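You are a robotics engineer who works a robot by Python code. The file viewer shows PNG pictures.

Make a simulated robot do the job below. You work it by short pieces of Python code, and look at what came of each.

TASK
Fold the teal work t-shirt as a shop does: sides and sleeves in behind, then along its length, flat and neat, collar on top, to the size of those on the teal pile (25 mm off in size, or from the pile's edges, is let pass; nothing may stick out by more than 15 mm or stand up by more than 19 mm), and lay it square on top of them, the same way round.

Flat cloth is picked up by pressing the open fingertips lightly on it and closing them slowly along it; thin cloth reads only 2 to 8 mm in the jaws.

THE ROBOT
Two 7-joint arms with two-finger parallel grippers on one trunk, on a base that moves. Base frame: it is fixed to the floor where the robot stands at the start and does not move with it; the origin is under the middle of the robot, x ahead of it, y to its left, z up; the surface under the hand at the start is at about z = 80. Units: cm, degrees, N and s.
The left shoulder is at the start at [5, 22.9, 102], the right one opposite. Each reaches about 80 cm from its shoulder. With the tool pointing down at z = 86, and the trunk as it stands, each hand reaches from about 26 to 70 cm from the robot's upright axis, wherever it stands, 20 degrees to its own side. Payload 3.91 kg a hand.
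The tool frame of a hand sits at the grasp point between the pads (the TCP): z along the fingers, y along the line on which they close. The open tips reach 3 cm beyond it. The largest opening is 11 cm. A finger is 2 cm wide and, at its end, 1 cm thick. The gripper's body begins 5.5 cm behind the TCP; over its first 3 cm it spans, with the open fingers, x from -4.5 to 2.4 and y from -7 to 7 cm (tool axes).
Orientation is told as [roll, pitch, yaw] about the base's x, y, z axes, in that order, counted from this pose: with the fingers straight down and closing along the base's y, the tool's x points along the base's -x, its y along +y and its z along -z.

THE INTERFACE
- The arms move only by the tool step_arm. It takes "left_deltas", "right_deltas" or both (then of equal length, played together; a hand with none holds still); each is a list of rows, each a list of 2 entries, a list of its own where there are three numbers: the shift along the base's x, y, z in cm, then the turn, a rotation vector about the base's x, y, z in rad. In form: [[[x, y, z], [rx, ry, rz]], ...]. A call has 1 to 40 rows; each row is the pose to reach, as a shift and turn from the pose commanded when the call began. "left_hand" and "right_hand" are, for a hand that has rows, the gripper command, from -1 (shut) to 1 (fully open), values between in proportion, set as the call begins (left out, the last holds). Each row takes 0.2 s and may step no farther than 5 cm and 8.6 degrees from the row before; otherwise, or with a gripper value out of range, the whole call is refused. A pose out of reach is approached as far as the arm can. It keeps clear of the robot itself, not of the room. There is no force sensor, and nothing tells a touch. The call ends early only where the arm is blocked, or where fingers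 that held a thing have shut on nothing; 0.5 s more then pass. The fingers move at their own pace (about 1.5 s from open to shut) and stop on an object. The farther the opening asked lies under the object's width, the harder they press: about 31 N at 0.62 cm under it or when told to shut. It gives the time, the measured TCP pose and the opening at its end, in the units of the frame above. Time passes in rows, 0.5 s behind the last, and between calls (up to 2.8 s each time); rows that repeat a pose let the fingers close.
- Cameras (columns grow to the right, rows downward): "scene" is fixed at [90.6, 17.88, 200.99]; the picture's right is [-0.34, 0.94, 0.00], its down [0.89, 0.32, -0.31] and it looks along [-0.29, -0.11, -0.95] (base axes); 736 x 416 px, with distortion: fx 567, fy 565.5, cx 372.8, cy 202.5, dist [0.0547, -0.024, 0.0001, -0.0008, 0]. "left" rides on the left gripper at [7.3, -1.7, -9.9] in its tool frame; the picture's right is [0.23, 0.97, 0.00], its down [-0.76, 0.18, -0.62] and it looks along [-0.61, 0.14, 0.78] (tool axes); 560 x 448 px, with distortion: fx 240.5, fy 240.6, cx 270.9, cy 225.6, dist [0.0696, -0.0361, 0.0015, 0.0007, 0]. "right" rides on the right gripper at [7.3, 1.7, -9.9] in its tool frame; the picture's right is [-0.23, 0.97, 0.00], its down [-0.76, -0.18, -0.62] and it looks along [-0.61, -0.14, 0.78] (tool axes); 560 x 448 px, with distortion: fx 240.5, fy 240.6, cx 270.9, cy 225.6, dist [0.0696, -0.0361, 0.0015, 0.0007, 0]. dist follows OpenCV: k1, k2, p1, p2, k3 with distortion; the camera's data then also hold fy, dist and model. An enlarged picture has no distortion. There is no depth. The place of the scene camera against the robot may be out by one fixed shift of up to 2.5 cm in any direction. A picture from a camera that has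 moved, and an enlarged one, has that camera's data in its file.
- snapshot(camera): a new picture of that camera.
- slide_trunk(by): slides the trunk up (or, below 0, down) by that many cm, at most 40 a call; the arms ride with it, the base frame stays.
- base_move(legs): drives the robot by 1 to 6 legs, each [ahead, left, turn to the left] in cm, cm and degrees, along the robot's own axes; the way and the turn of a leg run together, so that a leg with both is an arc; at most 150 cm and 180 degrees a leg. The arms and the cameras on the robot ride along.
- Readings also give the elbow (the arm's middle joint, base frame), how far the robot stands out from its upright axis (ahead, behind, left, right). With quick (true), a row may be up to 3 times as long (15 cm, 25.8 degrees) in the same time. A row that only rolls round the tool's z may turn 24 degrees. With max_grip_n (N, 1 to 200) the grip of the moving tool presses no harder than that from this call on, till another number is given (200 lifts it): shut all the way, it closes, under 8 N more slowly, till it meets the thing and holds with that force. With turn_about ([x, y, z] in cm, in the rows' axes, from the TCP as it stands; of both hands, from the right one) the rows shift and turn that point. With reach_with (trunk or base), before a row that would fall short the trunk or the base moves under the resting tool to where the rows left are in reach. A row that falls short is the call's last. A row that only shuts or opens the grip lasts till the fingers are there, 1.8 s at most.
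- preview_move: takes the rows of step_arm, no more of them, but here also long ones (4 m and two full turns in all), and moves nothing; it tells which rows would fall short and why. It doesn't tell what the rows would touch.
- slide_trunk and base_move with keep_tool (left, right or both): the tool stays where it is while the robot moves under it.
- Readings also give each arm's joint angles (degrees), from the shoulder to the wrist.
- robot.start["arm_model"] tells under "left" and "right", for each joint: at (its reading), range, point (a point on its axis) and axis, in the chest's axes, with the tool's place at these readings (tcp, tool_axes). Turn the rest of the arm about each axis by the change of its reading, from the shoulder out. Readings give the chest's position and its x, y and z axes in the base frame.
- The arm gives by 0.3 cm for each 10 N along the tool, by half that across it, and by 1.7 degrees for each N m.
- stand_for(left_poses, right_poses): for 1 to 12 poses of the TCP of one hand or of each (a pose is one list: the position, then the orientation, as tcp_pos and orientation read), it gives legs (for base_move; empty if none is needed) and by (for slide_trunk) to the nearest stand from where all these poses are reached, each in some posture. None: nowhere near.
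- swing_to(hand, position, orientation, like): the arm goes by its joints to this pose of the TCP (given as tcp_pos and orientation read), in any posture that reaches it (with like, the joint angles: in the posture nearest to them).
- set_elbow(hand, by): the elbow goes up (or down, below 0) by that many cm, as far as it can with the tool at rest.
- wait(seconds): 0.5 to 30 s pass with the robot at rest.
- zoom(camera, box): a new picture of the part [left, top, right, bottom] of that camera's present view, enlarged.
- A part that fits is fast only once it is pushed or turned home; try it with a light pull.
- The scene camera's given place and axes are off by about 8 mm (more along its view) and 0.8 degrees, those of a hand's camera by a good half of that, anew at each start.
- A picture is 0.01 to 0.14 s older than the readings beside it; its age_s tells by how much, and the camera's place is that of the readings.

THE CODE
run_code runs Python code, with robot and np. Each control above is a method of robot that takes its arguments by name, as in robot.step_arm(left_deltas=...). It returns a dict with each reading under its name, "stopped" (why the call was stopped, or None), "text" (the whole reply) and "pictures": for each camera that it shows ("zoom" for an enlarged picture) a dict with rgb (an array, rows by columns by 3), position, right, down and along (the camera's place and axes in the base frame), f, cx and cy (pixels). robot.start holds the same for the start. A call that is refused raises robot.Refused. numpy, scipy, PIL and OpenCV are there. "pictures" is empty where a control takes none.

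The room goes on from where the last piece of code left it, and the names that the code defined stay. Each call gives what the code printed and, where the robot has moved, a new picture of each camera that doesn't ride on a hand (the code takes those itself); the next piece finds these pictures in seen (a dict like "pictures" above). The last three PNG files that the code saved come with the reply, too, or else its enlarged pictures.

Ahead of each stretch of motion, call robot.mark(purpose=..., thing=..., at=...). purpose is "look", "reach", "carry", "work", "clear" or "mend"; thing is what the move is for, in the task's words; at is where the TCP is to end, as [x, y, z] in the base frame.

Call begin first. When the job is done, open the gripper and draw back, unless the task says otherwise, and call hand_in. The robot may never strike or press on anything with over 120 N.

Request:
begin()

```text
The code runs in /workdir/runs/start0.
clock: 0.0
left_tcp_pos: [34.29, 30.85, 108.94]
left_orientation: [-0.2, 0.3, 0.0]
left_gripper_width: 10.99
left_joint angles: [-8.9, 127.7, 37.2, 105.7, -46.3, 100.1, -144.6]
left_elbow: [9.59, 46.69, 121.41]
right_tcp_pos: [40.62, -7.99, 112.41]
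right_orientation: [-0.1, -0.2, 0.5]
right_gripper_width: 10.99
right_joint angles: [121.8, 21.8, -78.5, 82.4, -61.4, 115.0, -110.3]
right_elbow: [29.9, -32.59, 117.91]
trunk travel left (down, up): [-24.0, 26.3]
robot x, y, heading: [0.17, 0.05, -0.1]
stands out: [45.0, 30.0, 54.0, 40.0]
chest position: [0.0, 0.0, 101.96]
chest axes: [[1.0, 0.0, 0.0], [0.0, 1.0, 0.0], [0.0, 0.0, 1.0]]
at 0 s; pictures: scene
```

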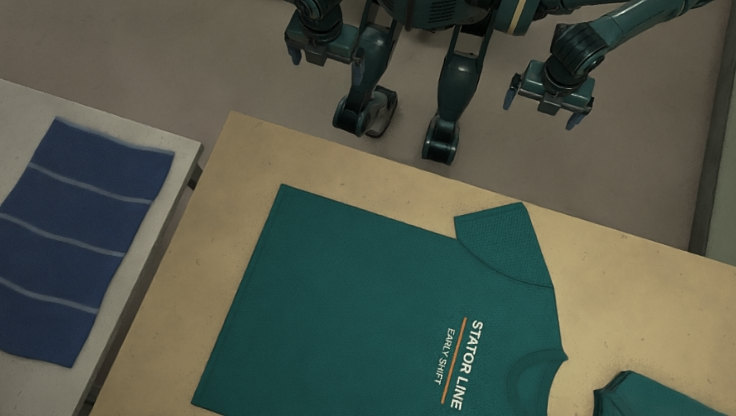

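```python
import cv2
from PIL import Image
print({k:v for k,v in robot.start.items() if k not in('pictures','text')})
for c in ['scene','left','right']:
    r=robot.snapshot(camera=c)
    p=r['pictures'][c]
    print(c,{k:v for k,v in p.items() if k!='rgb'})
    im=Image.fromarray(p['rgb']); im=im.resize((im.width*2,im.height*2),Image.LANCZOS); im.save(f'{c}0.png')
```

```text
{'stopped': None, 'clock': 0.0, 'left_tcp_pos': [34.29, 30.85, 108.94], 'left_orientation': [-0.2, 0.3, 0.0], 'left_gripper_width': 10.99, 'left_joint angles': [-8.9, 127.7, 37.2, 105.7, -46.3, 100.1, -144.6], 'left_elbow': [9.59, 46.69, 121.41], 'right_tcp_pos': [40.62, -7.99, 112.41], 'right_orientation': [-0.1, -0.2, 0.5], 'right_gripper_width': 10.99, 'right_joint angles': [121.8, 21.8, -78.5, 82.4, -61.4, 115.0, -110.3], 'right_elbow': [29.9, -32.59, 117.91], 'trunk travel left (down, up)': [-24.0, 26.3], 'robot x, y, heading': [0.17, 0.05, -0.1], 'stands out': [45.0, 30.0, 54.0, 40.0], 'chest position': [0.0, 0.0, 101.96], 'chest axes': [[1.0, 0.0, 0.0], [0.0, 1.0, 0.0], [0.0, 0.0, 1.0]], 'arm_model': {'left': {'at': [-8.87, 127.71, 37.17, 105.71, -46.28, 100.11, -144.57], 'range': [[-66.0, 170.0], [-23.0, 147.0], [-147.0, 147.0], [2.0, 144.0], [-164.0, 164.0], [-115.0, 115.0], [-172.0, 172.0]], 'point': [[5.0, 16.46, 0.0], [5.0, 22.9, 0.0], [5.88, 30.26, 5.62], [9.65, 46.68, 19.43], [18.01, 42.54, 22.44], [34.4, 30.91, 25.97], [34.36, 30.89, 20.47]], 'axis': [[0.0, -1.0, 0.0], [0.988, 0.0, -0.1543], [-0.0944, -0.7911, -0.6044], [0.4997, 0.4874, -0.716], [-0.8033, 0.57, -0.1726], [0.5795, 0.8149, -0.006], [0.0059, 0.0031, 1.0]], 'slides': [False, False, False, False, False, False, False], 'tcp': [34.28, 30.85, 6.97], 'tool_axes': [[-1.0, -0.0002, 0.006], [-0.0002, 1.0, -0.0031], [-0.0059, -0.0031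, -1.0]]}, 'right': {'at': [121.81, 21.76, -78.49, 82.44, -61.35, 115.04, -110.29], 'range': [[-66.0, 170.0], [-23.0, 147.0], [-147.0, 147.0], [2.0, 144.0], [-164.0, 164.0], [-115.0, 115.0], [-172.0, 172.0]], 'point': [[5.0, -16.46, 0.0], [5.0, -22.9, 0.0], [12.34, -26.35, 4.55], [29.87, -32.57, 15.9], [34.32, -25.35, 20.83], [40.55, -7.94, 29.44], [40.57, -7.96, 23.94]], 'axis': [[0.0, -1.0, 0.0], [0.5271, 0.0, -0.8498], [0.7893, -0.3707, 0.4896], [-0.5794, -0.1854, 0.7937], [0.3056, 0.8534, 0.4223], [-0.9409, 0.3387, -0.0037], [0.0031, -0.0023, -1.0]], 'slides': [False, False, False, False, False, False, False], 'tcp': [40.61, -7.99, 10.44], 'tool_axes': [[-1.0, -0.0085, -0.0031], [-0.0085, 1.0, -0.0023], [0.0031, -0.0023, -1.0]]}}}
scene {'position': array([ 90.6 ,  17.88, 200.99]), 'right': array([-0.3389,  0.9408,  0.    ]), 'down': array([ 0.8936,  0.3218, -0.3129]), 'along': array([-0.2944, -0.106 , -0.9498]), 'f': 567.0, 'cx': 372.8, 'cy': 202.5, 'fy': 565.5, 'dist': array([ 0.0547, -0.024 ,  0.0001, -0.0008,  0.    ]), 'model': 'radial', 'age_s': 0.05}
left {'position': array([ 26.99,  29.18, 118.92]), 'right': array([-0.2268,  0.9739, -0.0015]), 'down': array([0.7652, 0.1791, 0.6184]), 'along': array([ 0.6025,  0.1392, -0.7859]), 'f': 240.5, 'cx': 270.9, 'cy': 225.6, 'fy': 240.6, 'dist': array([ 0.0696, -0.0361,  0.0015,  0.0007,  0.    ]), 'model': 'radial', 'age_s': 0.03}
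right {'position': array([ 33.35,  -6.22, 122.19]), 'right': array([ 0.2195,  0.9756, -0.0012]), 'down': array([ 0.7607, -0.1704,  0.6263]), 'along': array([ 0.6107, -0.1384, -0.7797]), 'f': 240.5, 'cx': 270.9, 'cy': 225.6, 'fy': 240.6, 'dist': array([ 0.0696, -0.0361,  0.0015,  0.0007,  0.    ]), 'model': 'radial', 'age_s': 0.023}
at 0 s; pictures: scene0.png, left0.png, right0.png
```

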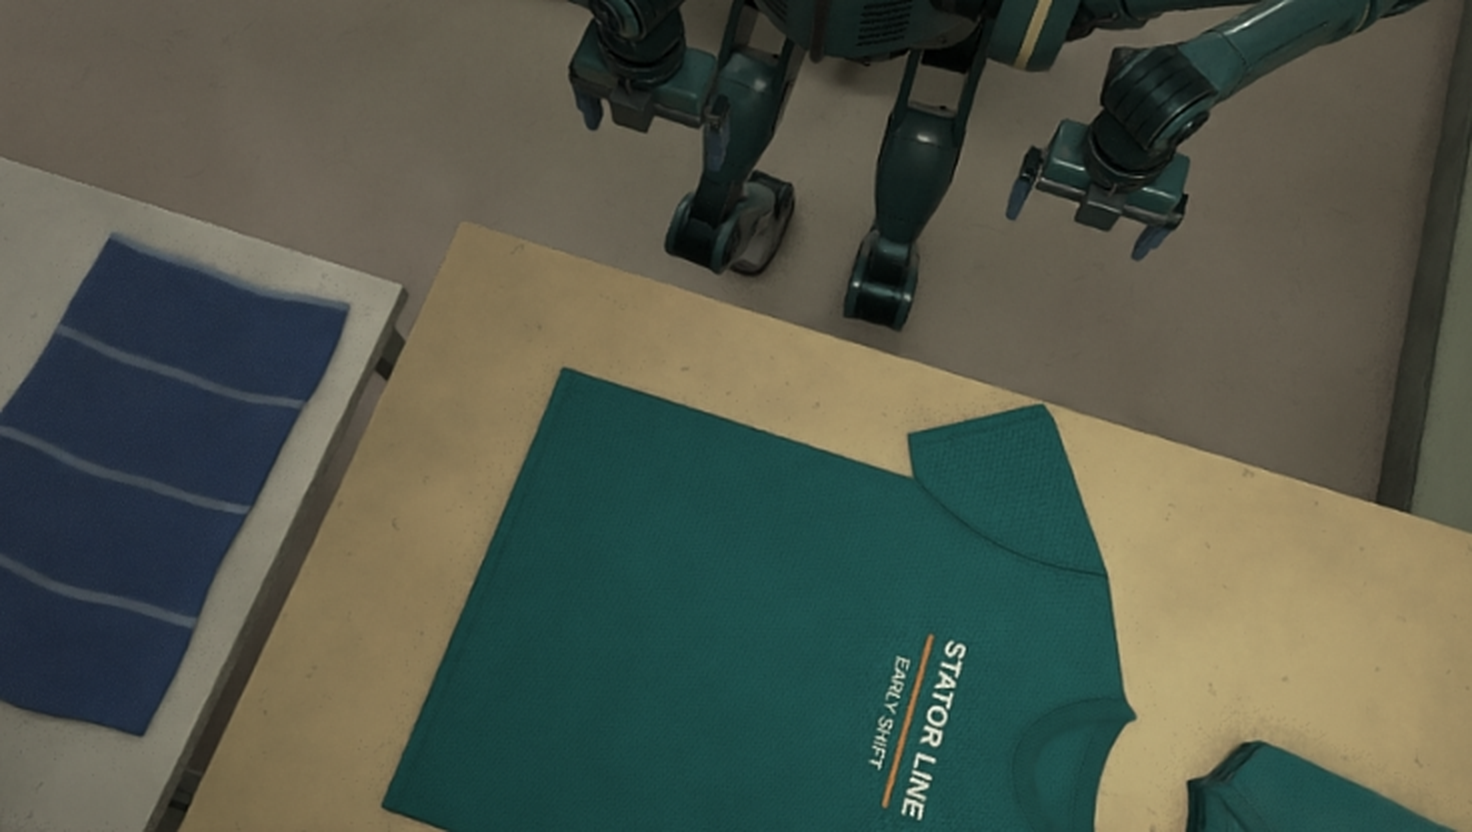

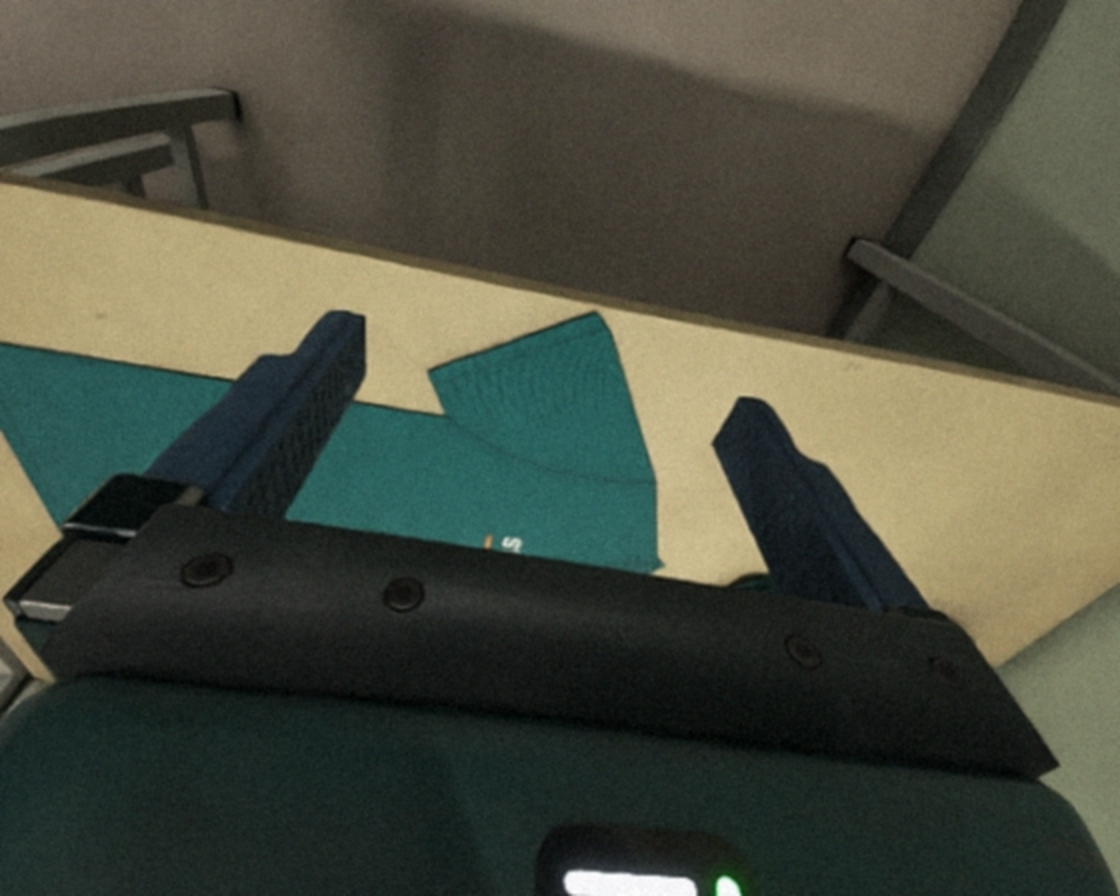

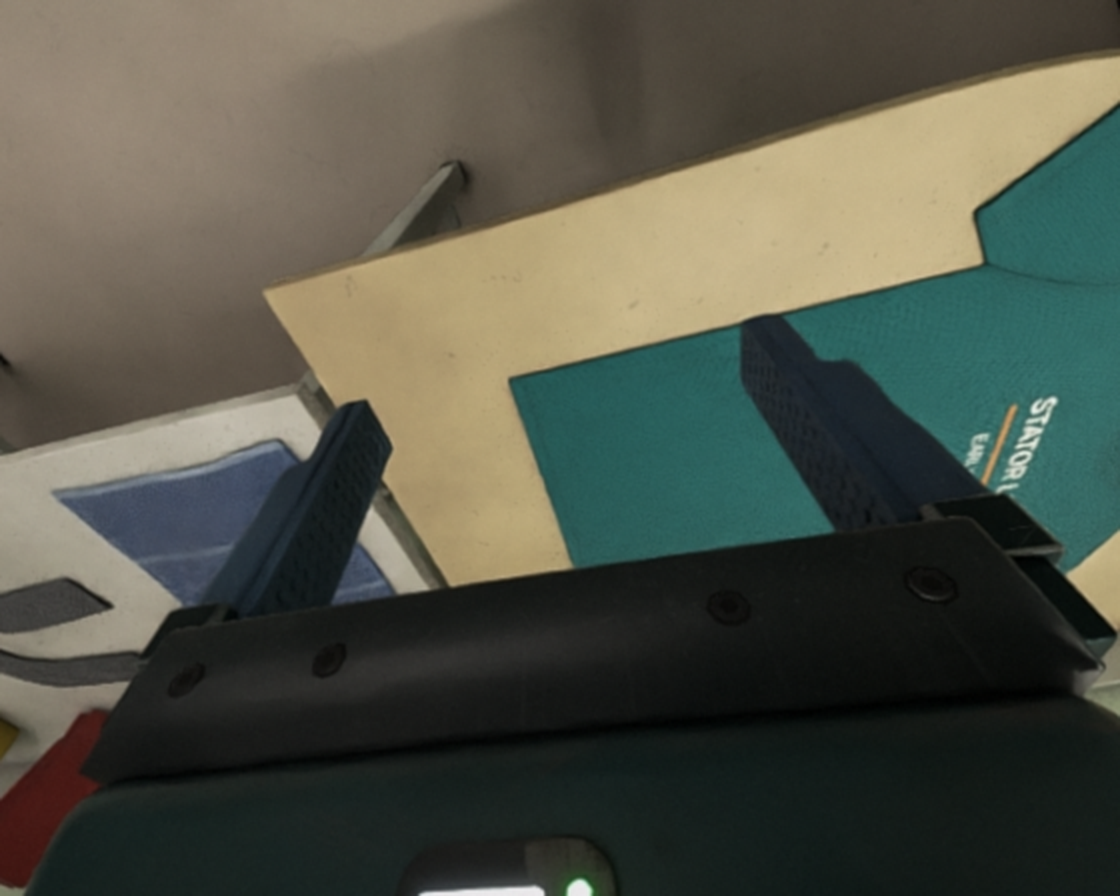

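```python
from scipy.spatial.transform import Rotation as Rot
def proj(p,P):
    P=np.asarray(P,float); d=P-p['position']
    x=d@p['right']; y=d@p['down']; z=d@p['along']
    z=np.where(z>1e-3,z,np.nan)
    a=x/z;b=y/z
    if 'dist' in p and p['dist'] is not None:
        k1,k2,p1,p2,k3=p['dist']; r2=a*a+b*b
        r2=np.where(r2>2.6,np.nan,r2)
        s=1+k1*r2+k2*r2*r2+k3*r2**3
        a,b=a*s+2*p1*a*b+p2*(r2+2*a*a), b*s+p1*(r2+2*b*b)+2*p2*a*b
    return np.stack([p['cx']+p['f']*a,p['cy']+p.get('fy',p['f'])*b],-1)
def ray(p,u,v):
    K=np.array([[p['f'],0,p['cx']],[0,p.get('fy',p['f']),p['cy']],[0,0,1]])
    d=np.array(p['dist']) if 'dist' in p else np.zeros(5)
    a,b=cv2.undistortPointsIter(np.array([[[u,v]]],float),K,d,None,None,(3,100,1e-9))[0,0]
    r=p['along']+a*p['right']+b*p['down']; return r/np.linalg.norm(r)
def onz(p,u,v,z=80):
    r=ray(p,u,v); return p['position']+r*(z-p['position'][2])/r[2]
def top(p,z=80,xr=(20,130),yr=(-50,90),s=8,name=None,grid=10,gain=1.3):
    # image: up = +x, left = +y
    xs=xr[1]-np.arange(int((xr[1]-xr[0])*s))/s; ys=yr[1]-np.arange(int((yr[1]-yr[0])*s))/s
    X,Y=np.meshgrid(xs,ys,indexing='ij')
    uv=proj(p,np.stack([X,Y,np.full_like(X,z)],-1)); uv=np.nan_to_num(uv,nan=-10).astype(np.float32)
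    im=cv2.remap(np.ascontiguousarray(p['rgb']),uv[...,0],uv[...,1],cv2.INTER_CUBIC)
    im=np.clip(im.astype(float)*gain,0,255).astype(np.uint8)
    if grid:
        ov=im.copy()
        for x in range(int(np.ceil(xr[0]/grid))*grid,int(xr[1])+1,grid):
            r=int(round((xr[1]-x)*s)); cv2.line(ov,(0,r),(im.shape[1],r),(255,255,255),1)
        for y in range(int(np.ceil(yr[0]/grid))*grid,int(yr[1])+1,grid):
            c=int(round((yr[1]-y)*s)); cv2.line(ov,(c,0),(c,im.shape[0]),(255,255,255),1)
        im=cv2.addWeighted(im,0.75,ov,0.25,0)
        for x in range(int(np.ceil(xr[0]/grid))*grid,int(xr[1])+1,grid):
            r=int(round((xr[1]-x)*s)); cv2.putText(im,str(x),(2,r-2),0,0.45,(255,255,0),1)
        for y in range(int(np.ceil(yr[0]/grid))*grid,int(yr[1])+1,grid):
            c=int(round((yr[1]-y)*s)); cv2.putText(im,str(y),(c+2,12),0,0.45,(255,255,0),1)
    if name: Image.fromarray(im).save(name)
    return im
S0=robot.snapshot(camera='scene')['pictures']['scene']
L0=robot.snapshot(camera='left')['pictures']['left']
R0=robot.snapshot(camera='right')['pictures']['right']
top(S0,name='a.png')
for n,(u,v) in dict(hemN=(282,184),hemF=(192,403),pit=(456,238),slv1=(454,217),slv2=(522,202),sh=(554,288),neck=(568,358),tc=(231,111),te=(736,266),pile1=(628,371),pile2=(594,390)).items():
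    print(n,onz(S0,u,v).round(1))
print('L',[onz(L0,u/2,v/2).round(1) for u,v in [(444,414),(428,371),(598,311),(655,483),(664,567)]])
print('R',[onz(R0,u/2,v/2).round(1) for u,v in [(509,378),(986,264),(975,212),(264,291)]])
z=robot.zoom(camera='scene',box=[540,305,736,416]); Image.fromarray(z['pictures']['zoom']['rgb']).save('b.png')
z=robot.zoom(camera='scene',box=[400,260,600,416]); Image.fromarray(z['pictures']['zoom']['rgb']).save('c.png')
```

```text
hemN [ 55.9 -16.5  80. ]
hemF [104.9 -15.2  80. ]
pit [54.6 24.4 80. ]
slv1 [50.2 22.5 80. ]
slv2 [41.7 35.8 80. ]
sh [58.1 47.2 80. ]
neck [71.1 53.3 80. ]
tc [ 43.  -34.8  80. ]
te [40.3 82.1 80. ]
pile1 [69.4 65.1 80. ]
pile2 [75.4 59.5 80. ]
L [array([54.5, 25.8, 80. ]), array([50.2, 23.9, 80. ]), array([41.3, 37.3, 80. ]), array([58.3, 49. , 80. ]), array([71.3, 55.2, 80. ])]
R [array([ 56.5, -14.9,  80. ]), array([54.9, 26.8, 80. ]), array([50.3, 24.7, 80. ]), array([ 43.6, -33.4,  80. ])]
at 0 s; pictures: a.png, b.png, c.png
```

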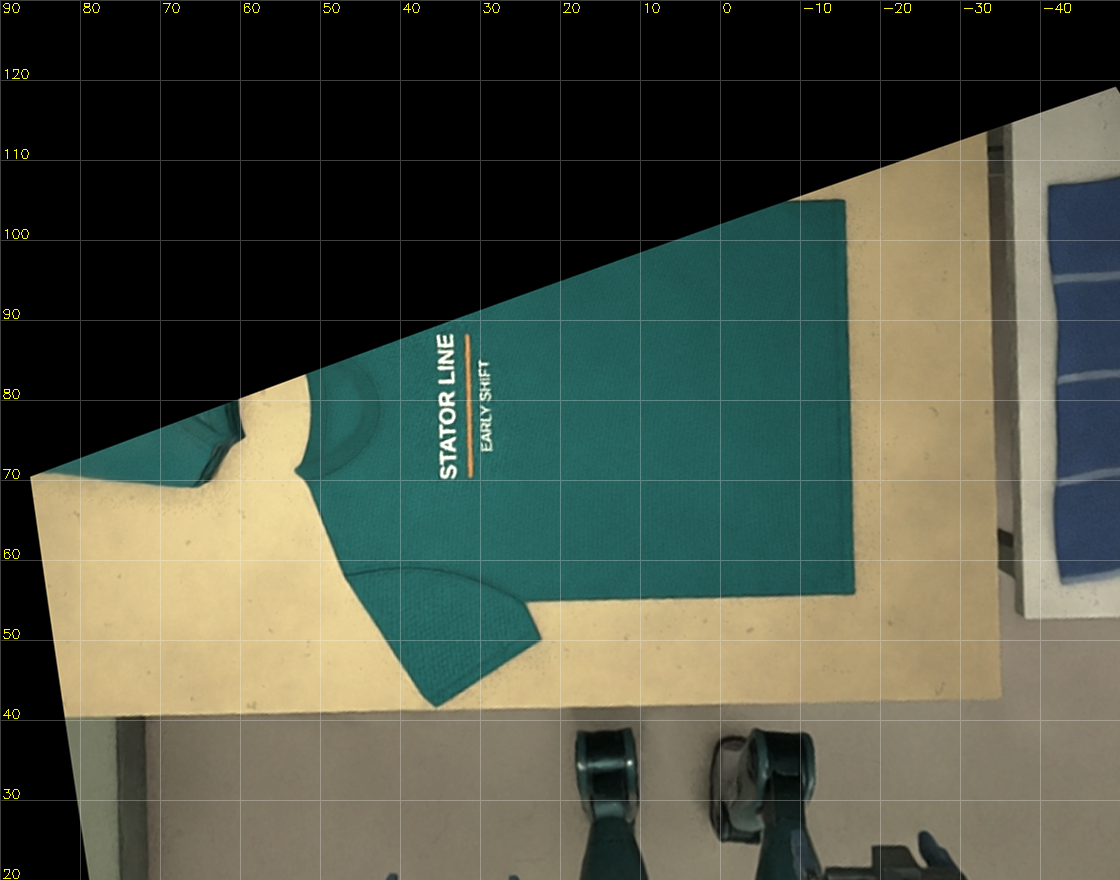

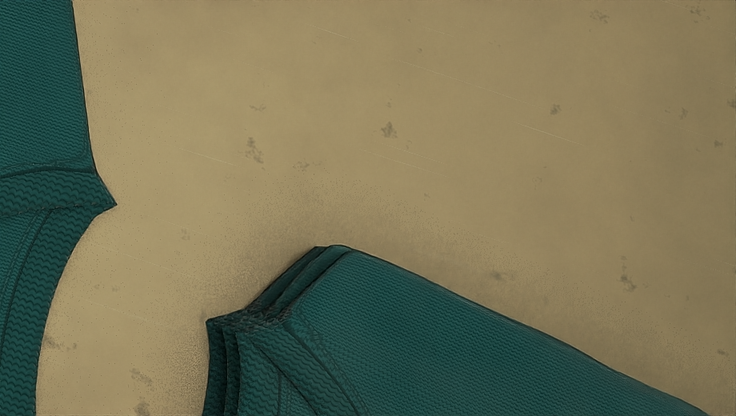

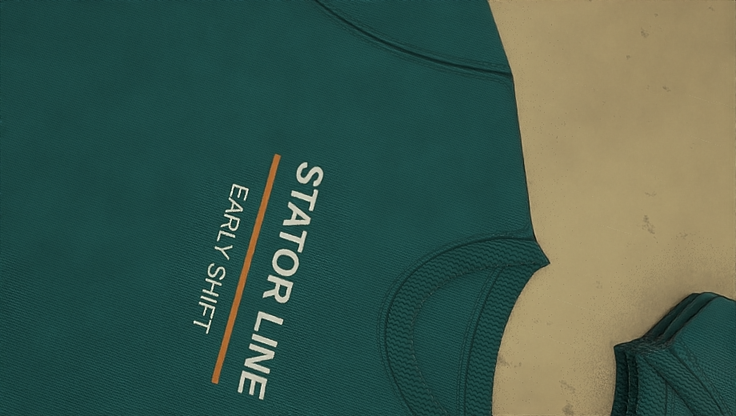

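```python
print('wall scene',[onz(S0,u,v,0).round(1) for u,v in [(688,250),(700,160),(728,10)]])
print('wall L',[onz(L0,u/2,v/2,0).round(1) for u,v in [(1020,2),(890,232),(830,332)]])
print('table end L',[onz(L0,u/2,v/2,80).round(1) for u,v in [(1000,665),(1119,592),(1119,402),(0,182)]])
print('legs L',[onz(L0,u/2,v/2,0).round(1) for u,v in [(853,250),(236,103)]])
z=robot.zoom(camera='scene',box=[280,0,580,170]); Image.fromarray(np.clip(z['pictures']['zoom']['rgb']*2.0,0,255).astype(np.uint8)).resize((1472,832),Image.LANCZOS).save('a.png')
z=robot.zoom(camera='scene',box=[480,335,680,416]); Image.fromarray(np.clip(z['pictures']['zoom']['rgb']*1.8,0,255).astype(np.uint8)).resize((1472,int(1472*z['pictures']['zoom']['rgb'].shape[0]/z['pictures']['zoom']['rgb'].shape[1])),Image.LANCZOS).save('b.png')
top(L0,xr=(20,100),yr=(-30,130),s=7,name='c.png')
```

```text
wall scene [array([  6.9, 107.9,   0. ]), array([-29.5, 105.8,   0. ]), array([-99.8, 104.6,  -0. ])]
wall L [array([ -2.3, 110.7,   0. ]), array([ 38.7, 112.5,   0. ]), array([ 63. , 113.7,   0. ])]
table end L [array([ 80.7, 111.8,  80. ]), array([ 62.2, 113.4,  80. ]), array([38.9, 86.7, 80. ]), array([41.9, -6.7, 80. ])]
legs L [array([ 43.9, 106.9,   0. ]), array([ 46.9, -28.2,   0. ])]
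at 0 s; pictures: a.png, b.png, c.png
```

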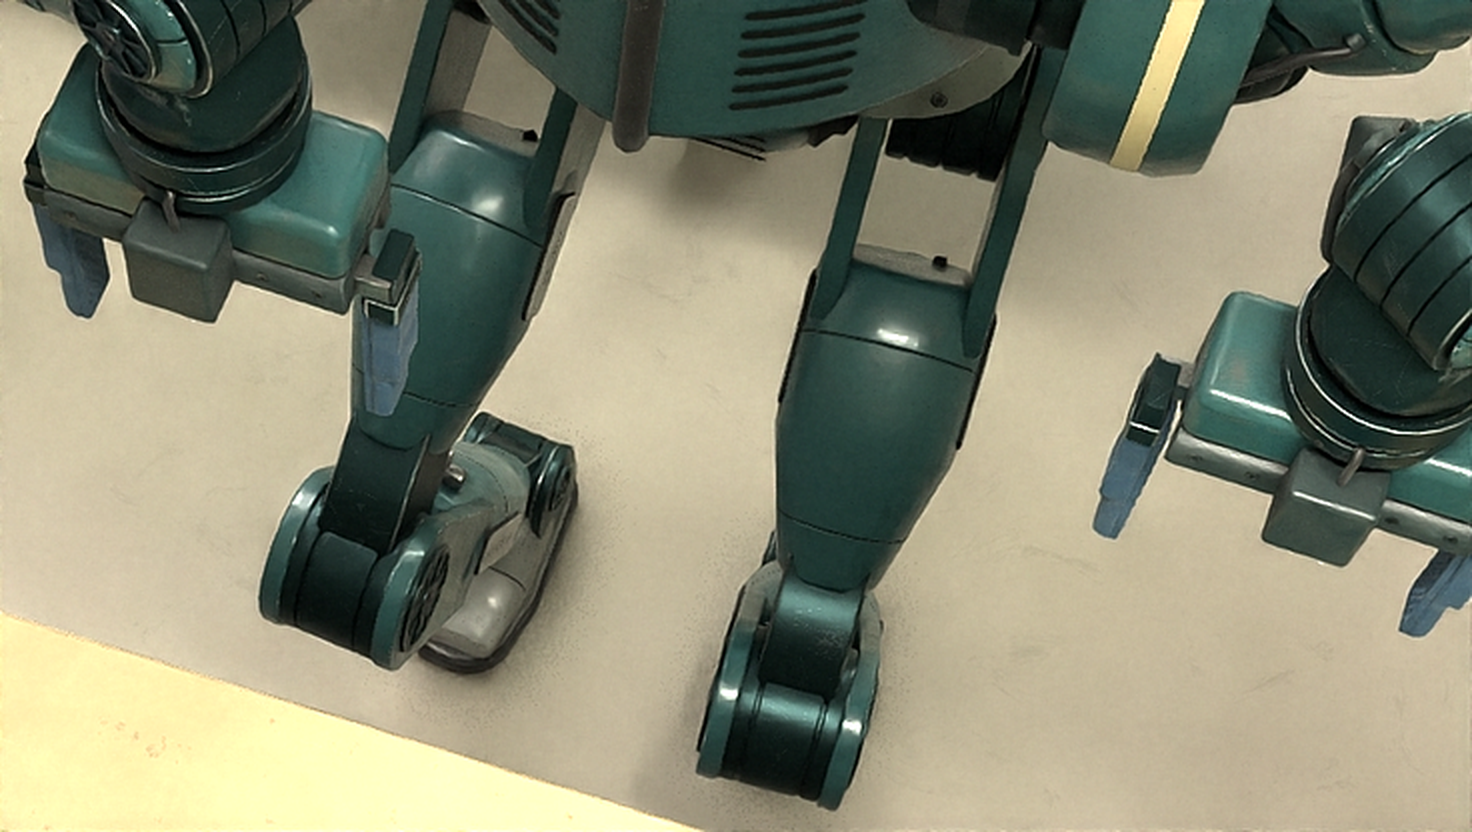

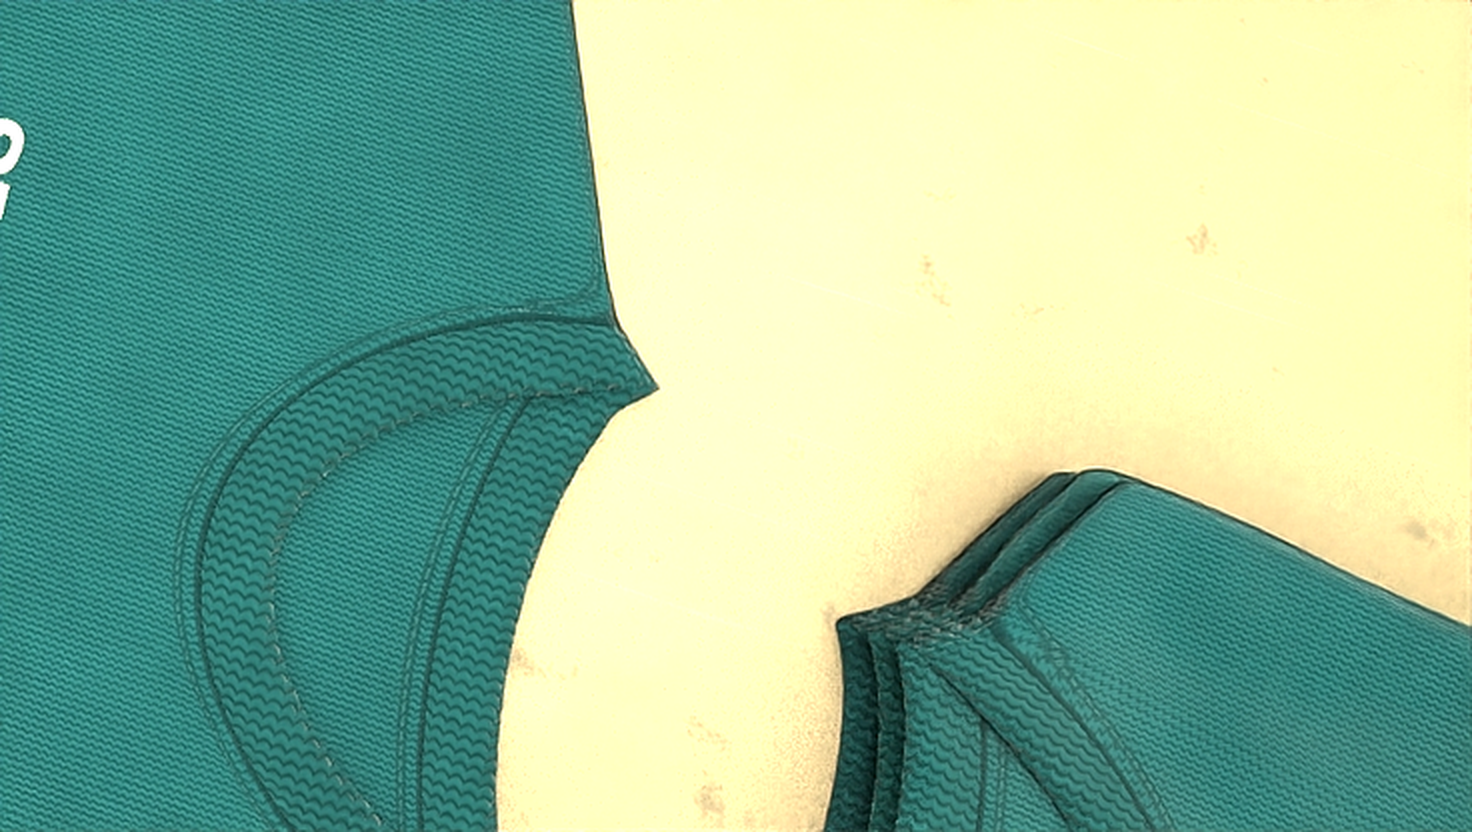

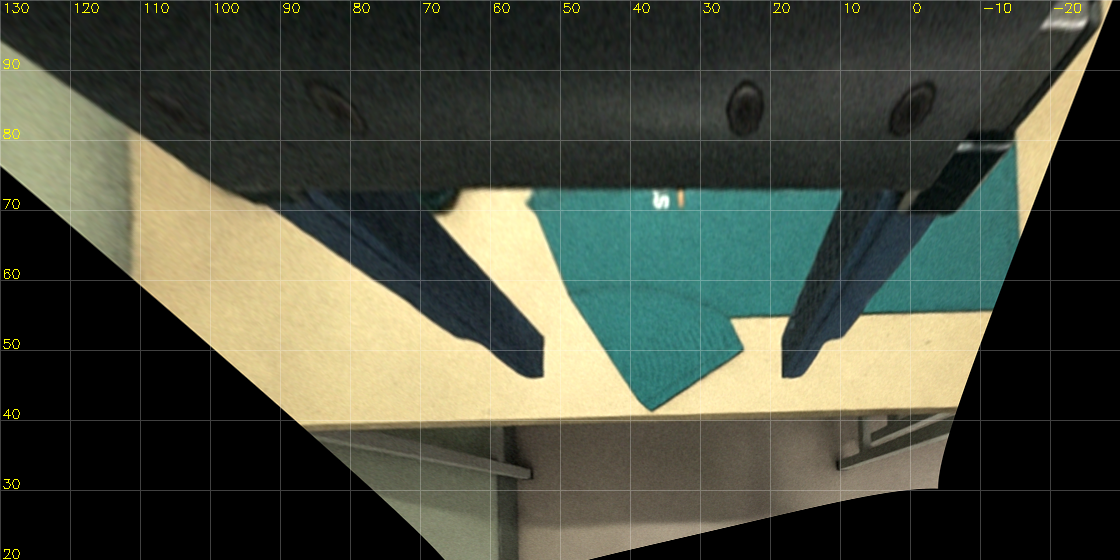

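```python
from scipy.spatial.transform import Slerp
RB=np.diag([-1.,1,-1])
def Rof(o): return Rot.from_euler('xyz',o,degrees=True)   # turn from the straight-down pose
def tilt(yaw,lean,az=0):
    # yaw about vertical first, then fingers leaned by 'lean' deg towards azimuth az
    a=np.radians(az); ax=np.array([np.sin(a),-np.cos(a),0])
    return Rot.from_rotvec(ax*np.radians(lean))*Rot.from_euler('z',yaw,degrees=True)
def oof(R): return R.as_euler('xyz',degrees=True)
ST=dict(robot.start)
CMD={h:(np.array(ST[h+'_tcp_pos']),Rof(ST[h+'_orientation'])) for h in('left','right')}
def show(r):
    print('t',r.get('clock'),'stopped',r['stopped'],'base',r.get('robot x, y, heading'),'chest',r.get('chest position'),'out',r.get('stands out'))
    for h in('left','right'):
        print(' ',h,r[h+'_tcp_pos'],r[h+'_orientation'],'w',r[h+'_gripper_width'],'elb',r[h+'_elbow'],'q',r[h+'_joint angles'],'cmd',CMD[h][0].round(2))
def sync(r,hands=('left','right')):
    for h in hands: CMD[h]=(np.array(r[h+'_tcp_pos']),Rof(r[h+'_orientation']))
def torows(h,poses,start=None):
    p0,R0_=start or CMD[h]
    return [[(np.array(p)-p0).round(3).tolist(),(R*R0_.inv()).as_rotvec().round(5).tolist()] for p,R in poses]
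def prev(L=None,R=None,off=(0,0,0)):
    kw={}
    if L: kw['left_deltas']=torows('left',[(np.array(p)-off,r) for p,r in L])
    if R: kw['right_deltas']=torows('right',[(np.array(p)-off,r) for p,r in R])
    return robot.preview_move(**kw)['text']
print('belly',[onz(S0,408.4,30.6,z).round(1) for z in(75,85,95)],'knee',[onz(S0,437,163,z).round(1) for z in(35,45)])
for dz in (0,10,20):
  for lean in (30,55):
    L=[([66,49.5,95],tilt(90,0)),([66,49.5,83],tilt(90,0)),([58,49.5,108],tilt(90,lean/3)),([44,49.5,136],tilt(90,lean)),([68,49.5,108],tilt(90,lean/2))]
    R=[([p[0],-12.7,p[2]],r*Rot.from_euler('z',-180,degrees=True)) for p,r in L]
    print(dz,lean,prev(L,R,off=np.array([7,18.5,dz])))
```

```text
belly [array([ 4.3, -3.4, 75. ]), array([11.1, -1.7, 85. ]), array([18., -0., 95.])] knee [array([19.9, 13.9, 35. ]), array([24.2, 14.2, 45. ])]
0 30 left hand would fall short: row 2, 5 (row 2: joint 1, 2 at its end (1 is at the shoulder); short by 5.0 cm and 0.0 degrees; another posture of the arm reaches the last pose; with reach_with the robot looks for a place from which the rows are in reach)
0 55 left hand would fall short: row 2 (row 2: joint 1, 2 at its end (1 is at the shoulder); short by 5.0 cm and 0.0 degrees; another posture of the arm reaches the last pose; with reach_with the robot looks for a place from which the rows are in reach)
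10 30 left hand would fall short: row 1, 2, 3 (row 1: joint 1, 2 at its end (1 is at the shoulder); short by 0.9 cm and 2.0 degrees; another posture of the arm reaches the last pose; with reach_with the robot looks for a place from which the rows are in reach)
10 55 left hand would fall short: row 1, 2, 3 (row 1: joint 1, 2 at its end (1 is at the shoulder); short by 0.9 cm and 2.0 degrees; another posture of the arm reaches the last pose; with reach_with the robot looks for a place from which the rows are in reach)
20 30 left hand would fall short: row 1, 2, 3 (row 1: joint 1, 2 at its end (1 is at the shoulder); short by 5.1 cm and 11.0 degrees; another posture of the arm reaches the last pose; with reach_with the robot looks for a place from which the rows are in reach)
20 55 left hand would fall short: row 1, 2, 3 (row 1: joint 1, 2 at its end (1 is at the shoulder); short by 5.1 cm and 11.0 degrees; another posture of the arm reaches the last pose; with reach_with the robot looks for a place from which the rows are in reach)
at 0 s; pictures: scene
```

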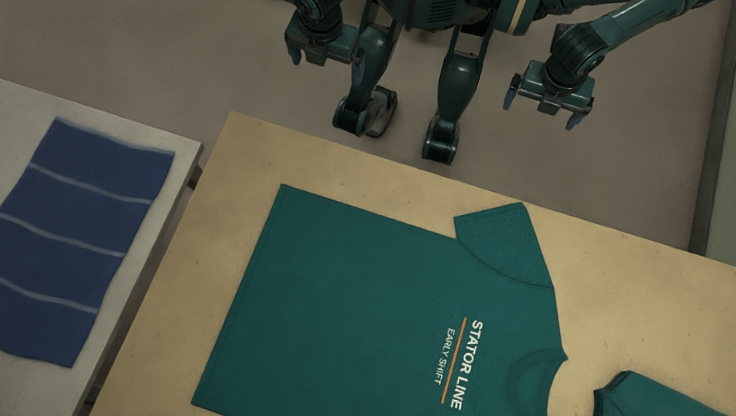

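```python
from scipy.optimize import least_squares
AM=robot.start['arm_model']
def fk(h,q,chest=(0,0,101.96),hd=0,pts=False):
    m=AM[h]; R=np.eye(3); t=np.zeros(3); P=[]
    for i in range(7):
        a=np.array(m['axis'][i]); a=a/np.linalg.norm(a); c=np.array(m['point'][i])
        P.append(R@c+t)
        Ri=Rot.from_rotvec(a*np.radians(q[i]-m['at'][i])).as_matrix()
        t=R@(c-Ri@c)+t; R=R@Ri
    p=R@np.array(m['tcp'])+t; A=R@np.array(m['tool_axes']).T
    C=Rot.from_euler('z',hd,degrees=True).as_matrix()
    p=C@p+chest; A=C@A
    if pts: return p,A,[C@x+chest for x in P]
    return p,A
def ik(h,p,R,q0,chest,hd=0,w=0.01,margin=3):
    T=R.as_matrix()@RB; lo,hi=np.array(AM[h]['range']).T
    def f(q):
        pp,A=fk(h,q,chest,hd)
        return np.r_[pp-p,Rot.from_matrix(A@T.T).as_rotvec()*30,w*(q-q0)]
    s=least_squares(f,np.clip(q0,lo+margin+.1,hi-margin-.1),bounds=(lo+margin,hi-margin))
    e=f(s.x); return s.x,np.linalg.norm(e[:3]),np.degrees(np.linalg.norm(e[3:6])/30)
for h in AM: print(fk(h,AM[h]['at'])[0])
rng=np.random.default_rng(0)
def sols(h,p,R,chest,hd=0,n=25):
    lo,hi=np.array(AM[h]['range']).T; out=[]
    for i in range(n):
        q,e,a=ik(h,np.array(p,float),R,rng.uniform(lo,hi),np.array(chest,float),hd,w=0.001)
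        if e<0.2 and a<1: out.append(q)
    return out
for h,y,yw in(('left',49.5,90),('right',-12.7,-90)):
    for q in sols(h,[66,y,83],tilt(yw,0),[7,18.5,108]): print(h,q.round(0),fk(h,q,np.array([7,18.5,108]),0,True)[2][3].round(0))
```

```text
[ 34.28  30.85 108.93]
[ 40.61  -7.99 112.4 ]
left [  55.   17.  -13.   60. -158.  112.  -88.] [37. 50. 92.]
left [ 91. -20. 104.  60. -98. -78.  51.] [ 42.  33. 108.]
left [ 101.  -15.  127.   60. -118.  -68.   55.] [ 42.  35. 113.]
left [  71.   35.  -64.   60. -111.   94.  -70.] [ 37.  58. 100.]
left [ 102.   32. -130.   60.  -63.   68.  -72.] [ 39.  57. 112.]
left [  74.  -19.   71.   60.  110.   94. -127.] [ 41.  33. 101.]
left [  89.   37. -101.   60.  -85.   80.  -68.] [ 38.  59. 107.]
left [  95.   36. -114.   60.  105.  -74.  111.] [ 38.  58. 110.]
left [ 87.  38. -96.  60. -88.  82. -68.] [ 38.  59. 106.]
left [ 107.   -9.  144.   60.   44.   60. -119.] [ 42.  38. 116.]
left [  55.   17.  -13.   60.   22. -112.   93.] [37. 50. 92.]
right [  59.   26.  -32.   59. -138.  107.  -79.] [ 37. -17.  95.]
right [  55.   17.  -13.   59.   22. -112.   92.] [ 37. -13.  92.]
right [ 67.  34. -55.  59.  62. -98. 108.] [ 37. -20.  99.]
right [  55.   17.  -13.   59.   22. -112.   92.] [ 37. -13.  92.]
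right [ 78.  37. -79.  59.  80. -89. 111.] [ 37. -22. 103.]
right [  89.   37. -101.   59.  -85.   80.  -68.] [ 38. -22. 107.]
right [  62.  -11.   41.   59.  137.  107. -119.] [40.  0. 95.]
right [  93.   37. -109.   59.  -79.   76.  -69.] [ 38. -21. 109.]
right [  93.   37. -108.   59.  101.  -77.  111.] [ 38. -21. 109.]
right [ 102.   32. -131.   59.  118.  -68.  108.] [ 39. -20. 113.]
right [ 107.   -9.  144.   59.   43.   60. -119.] [ 42.  -1. 116.]
right [ 80.  38. -83.  59. -97.  87. -69.] [ 37. -22. 104.]
right [ 87.  38. -97.  59.  93. -81. 112.] [ 38. -22. 107.]
at 0 s; pictures: none, as the robot has not moved
```

```python
CAMT={'left':dict(p=[7.3,-1.7,-9.9]),'right':dict(p=[7.3,1.7,-9.9])}
for h,P in(('left',L0),('right',R0)):
    A=Rof(ST[h+'_orientation']).as_matrix()@RB
    CAMT[h]=dict(p=A.T@(P['position']-ST[h+'_tcp_pos']),**{k:A.T@P[k] for k in('right','down','along')})
def camat(h,p,R):
    A=R.as_matrix()@RB; c=dict(L0 if h=='left' else R0)
    c['position']=np.array(p)+A@CAMT[h]['p']
    for k in('right','down','along'): c[k]=A@CAMT[h][k]
    return c
pile=np.array([[70,66,84],[73,97,84],[100,95,84],[97,63,84]],float)
ims=[]
for p,R in [([62,51,116],tilt(55,35,52)),([64,50,120],tilt(70,25,55)),([62,50,112],tilt(60,40,55)),([66,50,118],tilt(90,30,60))]:
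    c=camat('left',p,R); im=L0['rgb'].copy()
    cv2.polylines(im,[proj(c,pile).astype(np.int32)],True,(255,0,0),2); ims.append(im)
    q,e,a=ik('left',np.array(p,float),R,np.array([110,37,-101,60,-85,70,-68.]),np.array([7,18.5,108]))
    print(q.round(0),round(e,2),c['position'].round(0))
Image.fromarray(np.vstack([np.hstack(ims[:2]),np.hstack(ims[2:])])).save('a.png')
```

```text
[ 132.   38. -111.   80.  -95.  100.  -93.] 0.01 [ 56.  41. 120.]
[ 130.   29. -108.   56.  -88.  106.  -91.] 0.01 [ 61.  40. 126.]
[ 130.   38. -115.   87. -100.   98.  -81.] 0.01 [ 57.  39. 115.]
[ 128.   26. -111.   55.  -91.  103.  -71.] 0.01 [ 66.  39. 124.]
at 0 s; pictures: a.png
```

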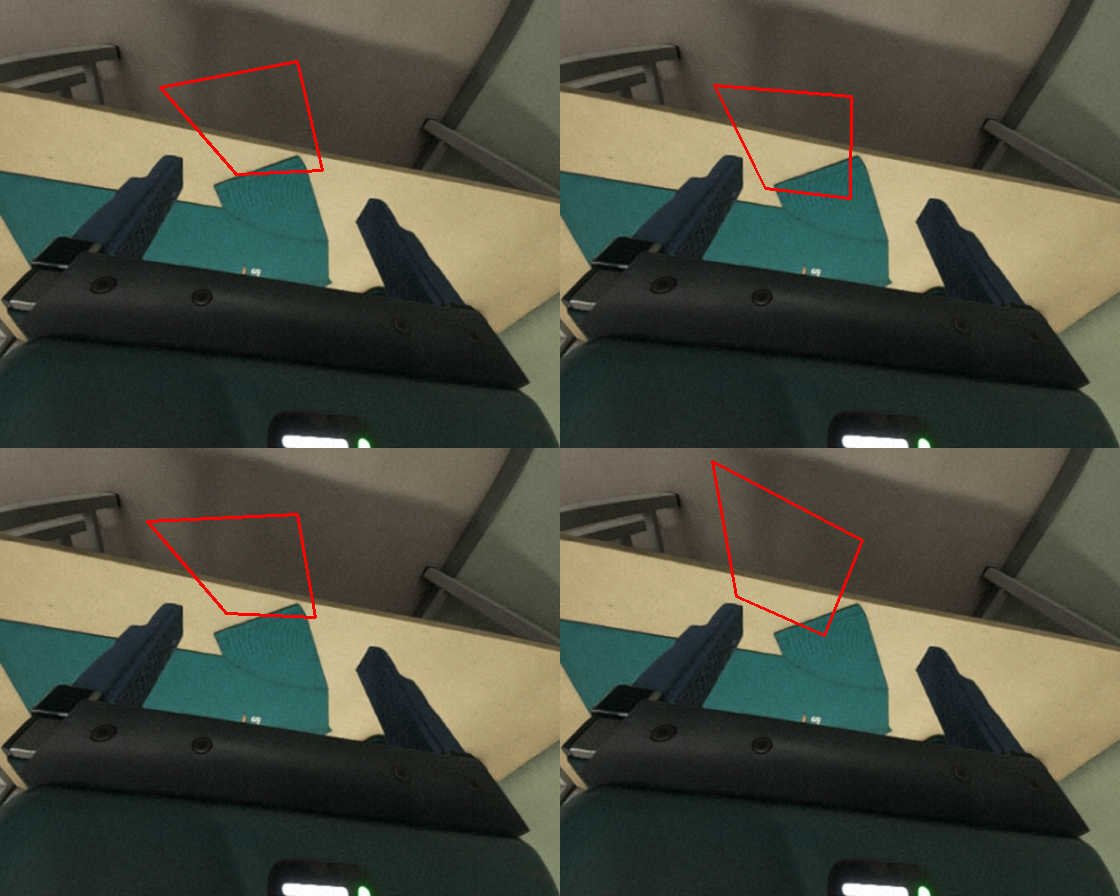

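```python
robot.mark(purpose='reach',thing='teal work t-shirt',at=[41.3,49.3,109])
r=robot.base_move(legs=[[7,18.5,0]]); sync(r); show(r)
Rl=tilt(65,28,55); pl=[62,51,116]
q,e,a=ik('left',np.array(pl,float),Rl,np.array([120,37,-101,60,-85,80,-68.]),np.array(r['chest position'])); print(q.round(0),e)
robot.mark(purpose='look',thing='teal pile',at=pl)
r=robot.swing_to(hand='left',position=pl,orientation=oof(Rl).tolist(),like=q.tolist()); sync(r); show(r)
L1=robot.snapshot(camera='left')['pictures']['left']
Image.fromarray(L1['rgb']).resize((1120,896),Image.LANCZOS).save('a.png')
top(L1,z=83,xr=(50,125),yr=(35,115),s=10,name='b.png')
```

```text
t 2.4 stopped None base [6.82, 18.21, -0.1] chest [7.08, 18.21, 101.98] out [45.0, 30.0, 54.0, 40.0]
  left [41.46, 48.97, 108.93] [-0.2, 0.3, -0.2] w 10.99 elb [16.91, 64.89, 121.4] q [-8.9, 127.7, 37.2, 105.7, -46.3, 100.1, -144.6] cmd [ 41.46  48.97 108.93]
  right [47.66, 10.13, 112.42] [-0.1, -0.2, 0.3] w 10.99 elb [36.88, -14.39, 117.9] q [121.8, 21.7, -78.5, 82.4, -61.4, 115.0, -110.3] cmd [ 47.66  10.13 112.42]
[ 134.   32. -109.   62.  -89.  107.  -95.] 0.007317611260699581
Traceback (most recent call last):
  File "code7", line 7, in <module>
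    r=robot.swing_to(hand='left',position=pl,orientation=oof(Rl).tolist(),like=q.tolist()); sync(r); show(r)
Refused: it found no way there; nothing moved
at 2 s; pictures: scene
```

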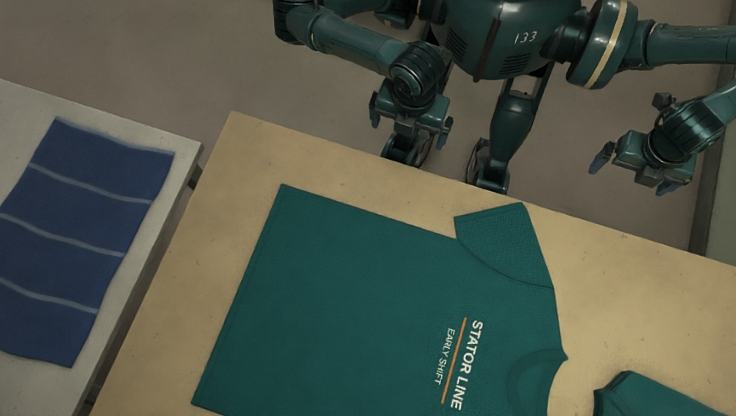

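```python
qs=np.array(r['left_joint angles']); ch=np.array(r['chest position'])
def dev(q1):
    P=np.array([fk('left',qs+(q1-qs)*t,ch)[0] for t in np.linspace(0,1,21)])
    a,b=P[0],P[-1]; u=(b-a)/np.linalg.norm(b-a); s=np.clip((P-a)@u,0,np.linalg.norm(b-a))
    return np.linalg.norm(P-a-s[:,None]*u,axis=1).max(), min(a[2],b[2])-P[:,2].min(),P
d,s,P=dev(q); print(d,s); print(P[::2].round(0))
for p,R in [([62,51,116],tilt(65,28,55)),([55,52,112],tilt(55,30,52)),([50,55,112],tilt(45,30,45)),([56,50,106],tilt(55,35,50))]:
    print(p)
    for qq in sols('left',p,R,ch,n=30):
        d,s,_=dev(qq)
        if qq[1]<90: print('  ',qq.round(0),round(d,1),round(s,1))
```

```text
20.132909604932056 12.47239214832777
[[ 41.  49. 109.]
 [ 41.  57. 109.]
 [ 41.  63. 107.]
 [ 42.  66. 104.]
 [ 45.  66. 100.]
 [ 49.  64.  97.]
 [ 53.  60.  96.]
 [ 57.  56.  98.]
 [ 60.  53. 102.]
 [ 62.  51. 108.]
 [ 62.  51. 116.]]
[62, 51, 116]
   [ 104.  -20.   46.   62.  -84. -111.   20.] 51.6 0.7
   [ 149.   22. -144.   62.  -62.   91. -100.] 18.8 15.1
   [ 104.  -19.   45.   62.  -83. -112.   20.] 51.3 0.5
   [ 143.   27. -129.   62.  106.  -98.   83.] 20.0 1.5
   [ 147.  -18.  140.   62. -161.  -75.   42.] 69.2 24.8
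   [ 104.  -19.   45.   62.  -83. -112.   20.] 51.3 0.5
   [ 128.   33.  -98.   62.   83. -112.   84.] 26.3 0.0
   [ 104.  -19.   45.   62.   97.  112. -160.] 35.8 4.2
   [ 128.   33.  -98.   62.   83. -112.   84.] 26.3 0.0
   [ 128.   33.  -98.   62.   83. -112.   84.] 26.3 0.0
   [ 128.   33.  -98.   62.   83. -112.   84.] 26.3 0.0
   [ 104.  -19.   45.   62.  -83. -112.   20.] 51.3 0.5
   [ 131.   32. -104.   62.  -93.  109.  -95.] 20.5 12.2
   [ 149.   22. -144.   62.  -62.   91. -100.] 18.8 15.1
   [128.  33. -98.  62. -97. 112. -96.] 20.9 11.9
[55, 52, 112]
   [ 133.   48. -100.   91.   87. -112.   88.] 21.8 0.0
   [ 133.   48. -100.   91.  -93.  112.  -92.] 17.0 9.7
   [ 133.   48. -100.   91.  -93.  112.  -92.] 17.0 9.7
   [ 133.   48. -101.   91.  -93.  112.  -92.] 17.0 9.7
   [ 145.   45. -118.   91.   96. -103.   88.] 18.9 0.0
[50, 55, 112]
   [ 140.   59. -102.  102.  -90.  112. -101.] 15.3 7.7
   [ 140.   59. -102.  102.  -90.  112. -101.] 15.3 7.7
   [ 144.   59. -107.  102.   91. -110.   79.] 20.2 0.0
   [ 140.   59. -102.  102.  -90.  112. -101.] 15.3 7.7
   [ 140.   59. -102.  102.  -90.  112. -101.] 15.3 7.7
   [ 140.   59. -102.  102.   90. -112.   79.] 20.8 0.0
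[56, 50, 106]
   [ 118.   50.  -90.  101.   76. -112.   97.] 23.7 0.4
   [ 156.   36. -144.  101.  -78.   80.  -83.] 13.9 10.7
   [ 118.   50.  -90.  101.   76. -112.   97.] 23.7 0.4
   [ 118.   50.  -90.  101. -104.  112.  -83.] 17.5 9.2
   [ 118.   50.  -90.  101. -104.  112.  -83.] 17.5 9.2
   [ 150.   41. -134.  101.  -84.   87.  -82.] 14.7 10.4
   [ 118.   50.  -90.  101. -104.  112.  -83.] 17.5 9.2
   [ 134.   48. -111.  101.   85. -101.   99.] 20.9 0.6
at 2 s; pictures: none, as the robot has not moved
```

```python
Rl=tilt(60,28,53); pl=[58,52,114]
q,e,a=ik('left',np.array(pl,float),Rl,np.array([147,35,-128,80,104,-97,85.]),ch); print(q.round(0),e,dev(q)[:2])
robot.mark(purpose='look',thing='teal pile',at=pl)
r=robot.swing_to(hand='left',position=pl,orientation=oof(Rl).tolist(),like=q.tolist()); sync(r); show(r)
L1=robot.snapshot(camera='left')['pictures']['left']
Image.fromarray(L1['rgb']).resize((1120,896),Image.LANCZOS).save('a.png')
top(L1,z=83,xr=(50,125),yr=(35,115),s=10,name='b.png')
```

```text
[ 148.   37. -128.   78.  104.  -97.   86.] 0.00026936850652316263 (np.float64(17.17006231848226), np.float64(0.0))
Traceback (most recent call last):
  File "code9", line 5, in <module>
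    r=robot.swing_to(hand='left',position=pl,orientation=oof(Rl).tolist(),like=q.tolist()); sync(r); show(r)
Refused: it found no way there; nothing moved
at 2 s; pictures: scene
```

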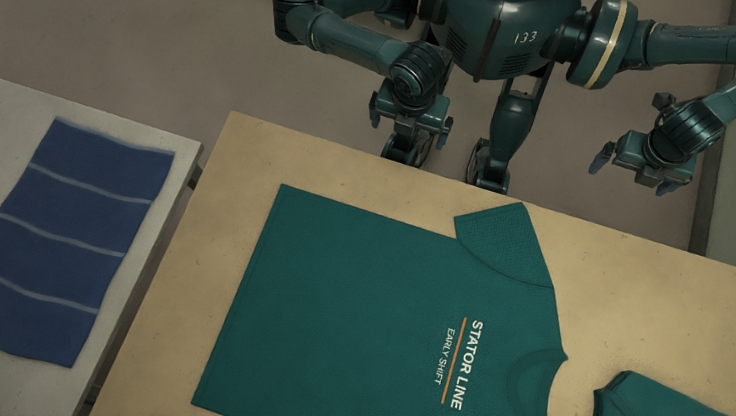

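```python
print(prev(L=[(pl,Rl)]))
qs0=qs.copy()
ql,e,a=ik('left',np.array(pl,float),Rl,qs0,ch); print(ql.round(0),e)
for qs in (qs0,ql):
  print('from',qs.round(0))
  for p,R in [([66,50,92],tilt(90,0)),([62,51,98],tilt(70,25,55)),([56,52,100],tilt(60,35,52)),([52,56,100],tilt(50,35,45))]:
    for q0 in ([100,37,-101,70,-85,85,-68.],[125,30,-135,70,-70,70,-68.]):
        qq,e,a=ik('left',np.array(p,float),R,np.array(q0),ch)
        d,s,_=dev(qq); print('  ',p,qq.round(0),round(e,2),round(d,1),round(s,1))
qs=qs0
```

```text
every row is in reach
[-31. 144.  50.  78. -75.  96. -95.] 0.029958990133993828
from [  -9.  128.   37.  106.  -46.  100. -145.]
   [66, 50, 92] [104.  37. -99.  58. -80.  95. -70.] 0.01 19.4 5.7
   [66, 50, 92] [ 118.   32. -131.   58.  -57.   83.  -75.] 0.01 17.1 7.8
   [62, 51, 98] [ 116.   45. -104.   86.  -98.   97.  -74.] 0.01 17.9 7.1
   [62, 51, 98] [ 137.   35. -140.   86.  -77.   77.  -75.] 0.01 15.2 9.0
   [56, 52, 100] [ 121.   55. -103.  107. -105.  103.  -75.] 0.01 16.6 6.5
   [56, 52, 100] [ 150.   41. -144.  107.  -87.   79.  -73.] 0.01 13.6 8.0
   [52, 56, 100] [ 120.   68.  -98.  116. -107.  103.  -89.] 0.02 14.5 4.6
   [52, 56, 100] [ 156.   58. -144.  116.  -95.   83.  -85.] 0.02 12.5 6.3
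from [-31. 144.  50.  78. -75.  96. -95.]
   [66, 50, 92] [104.  37. -99.  58. -80.  95. -70.] 0.01 38.4 9.6
   [66, 50, 92] [ 118.   32. -131.   58.  -57.   83.  -75.] 0.01 37.4 12.4
   [62, 51, 98] [ 116.   45. -104.   86.  -98.   97.  -74.] 0.01 35.7 9.9
   [62, 51, 98] [ 137.   35. -140.   86.  -77.   77.  -75.] 0.01 34.3 12.9
   [56, 52, 100] [ 121.   55. -103.  107. -105.  103.  -75.] 0.01 31.8 8.0
   [56, 52, 100] [ 150.   41. -144.  107.  -87.   79.  -73.] 0.01 30.4 10.8
   [52, 56, 100] [ 120.   68.  -98.  116. -107.  103.  -89.] 0.02 27.0 5.1
   [52, 56, 100] [ 156.   58. -144.  116.  -95.   83.  -85.] 0.02 27.0 8.2
at 2 s; pictures: scene
```

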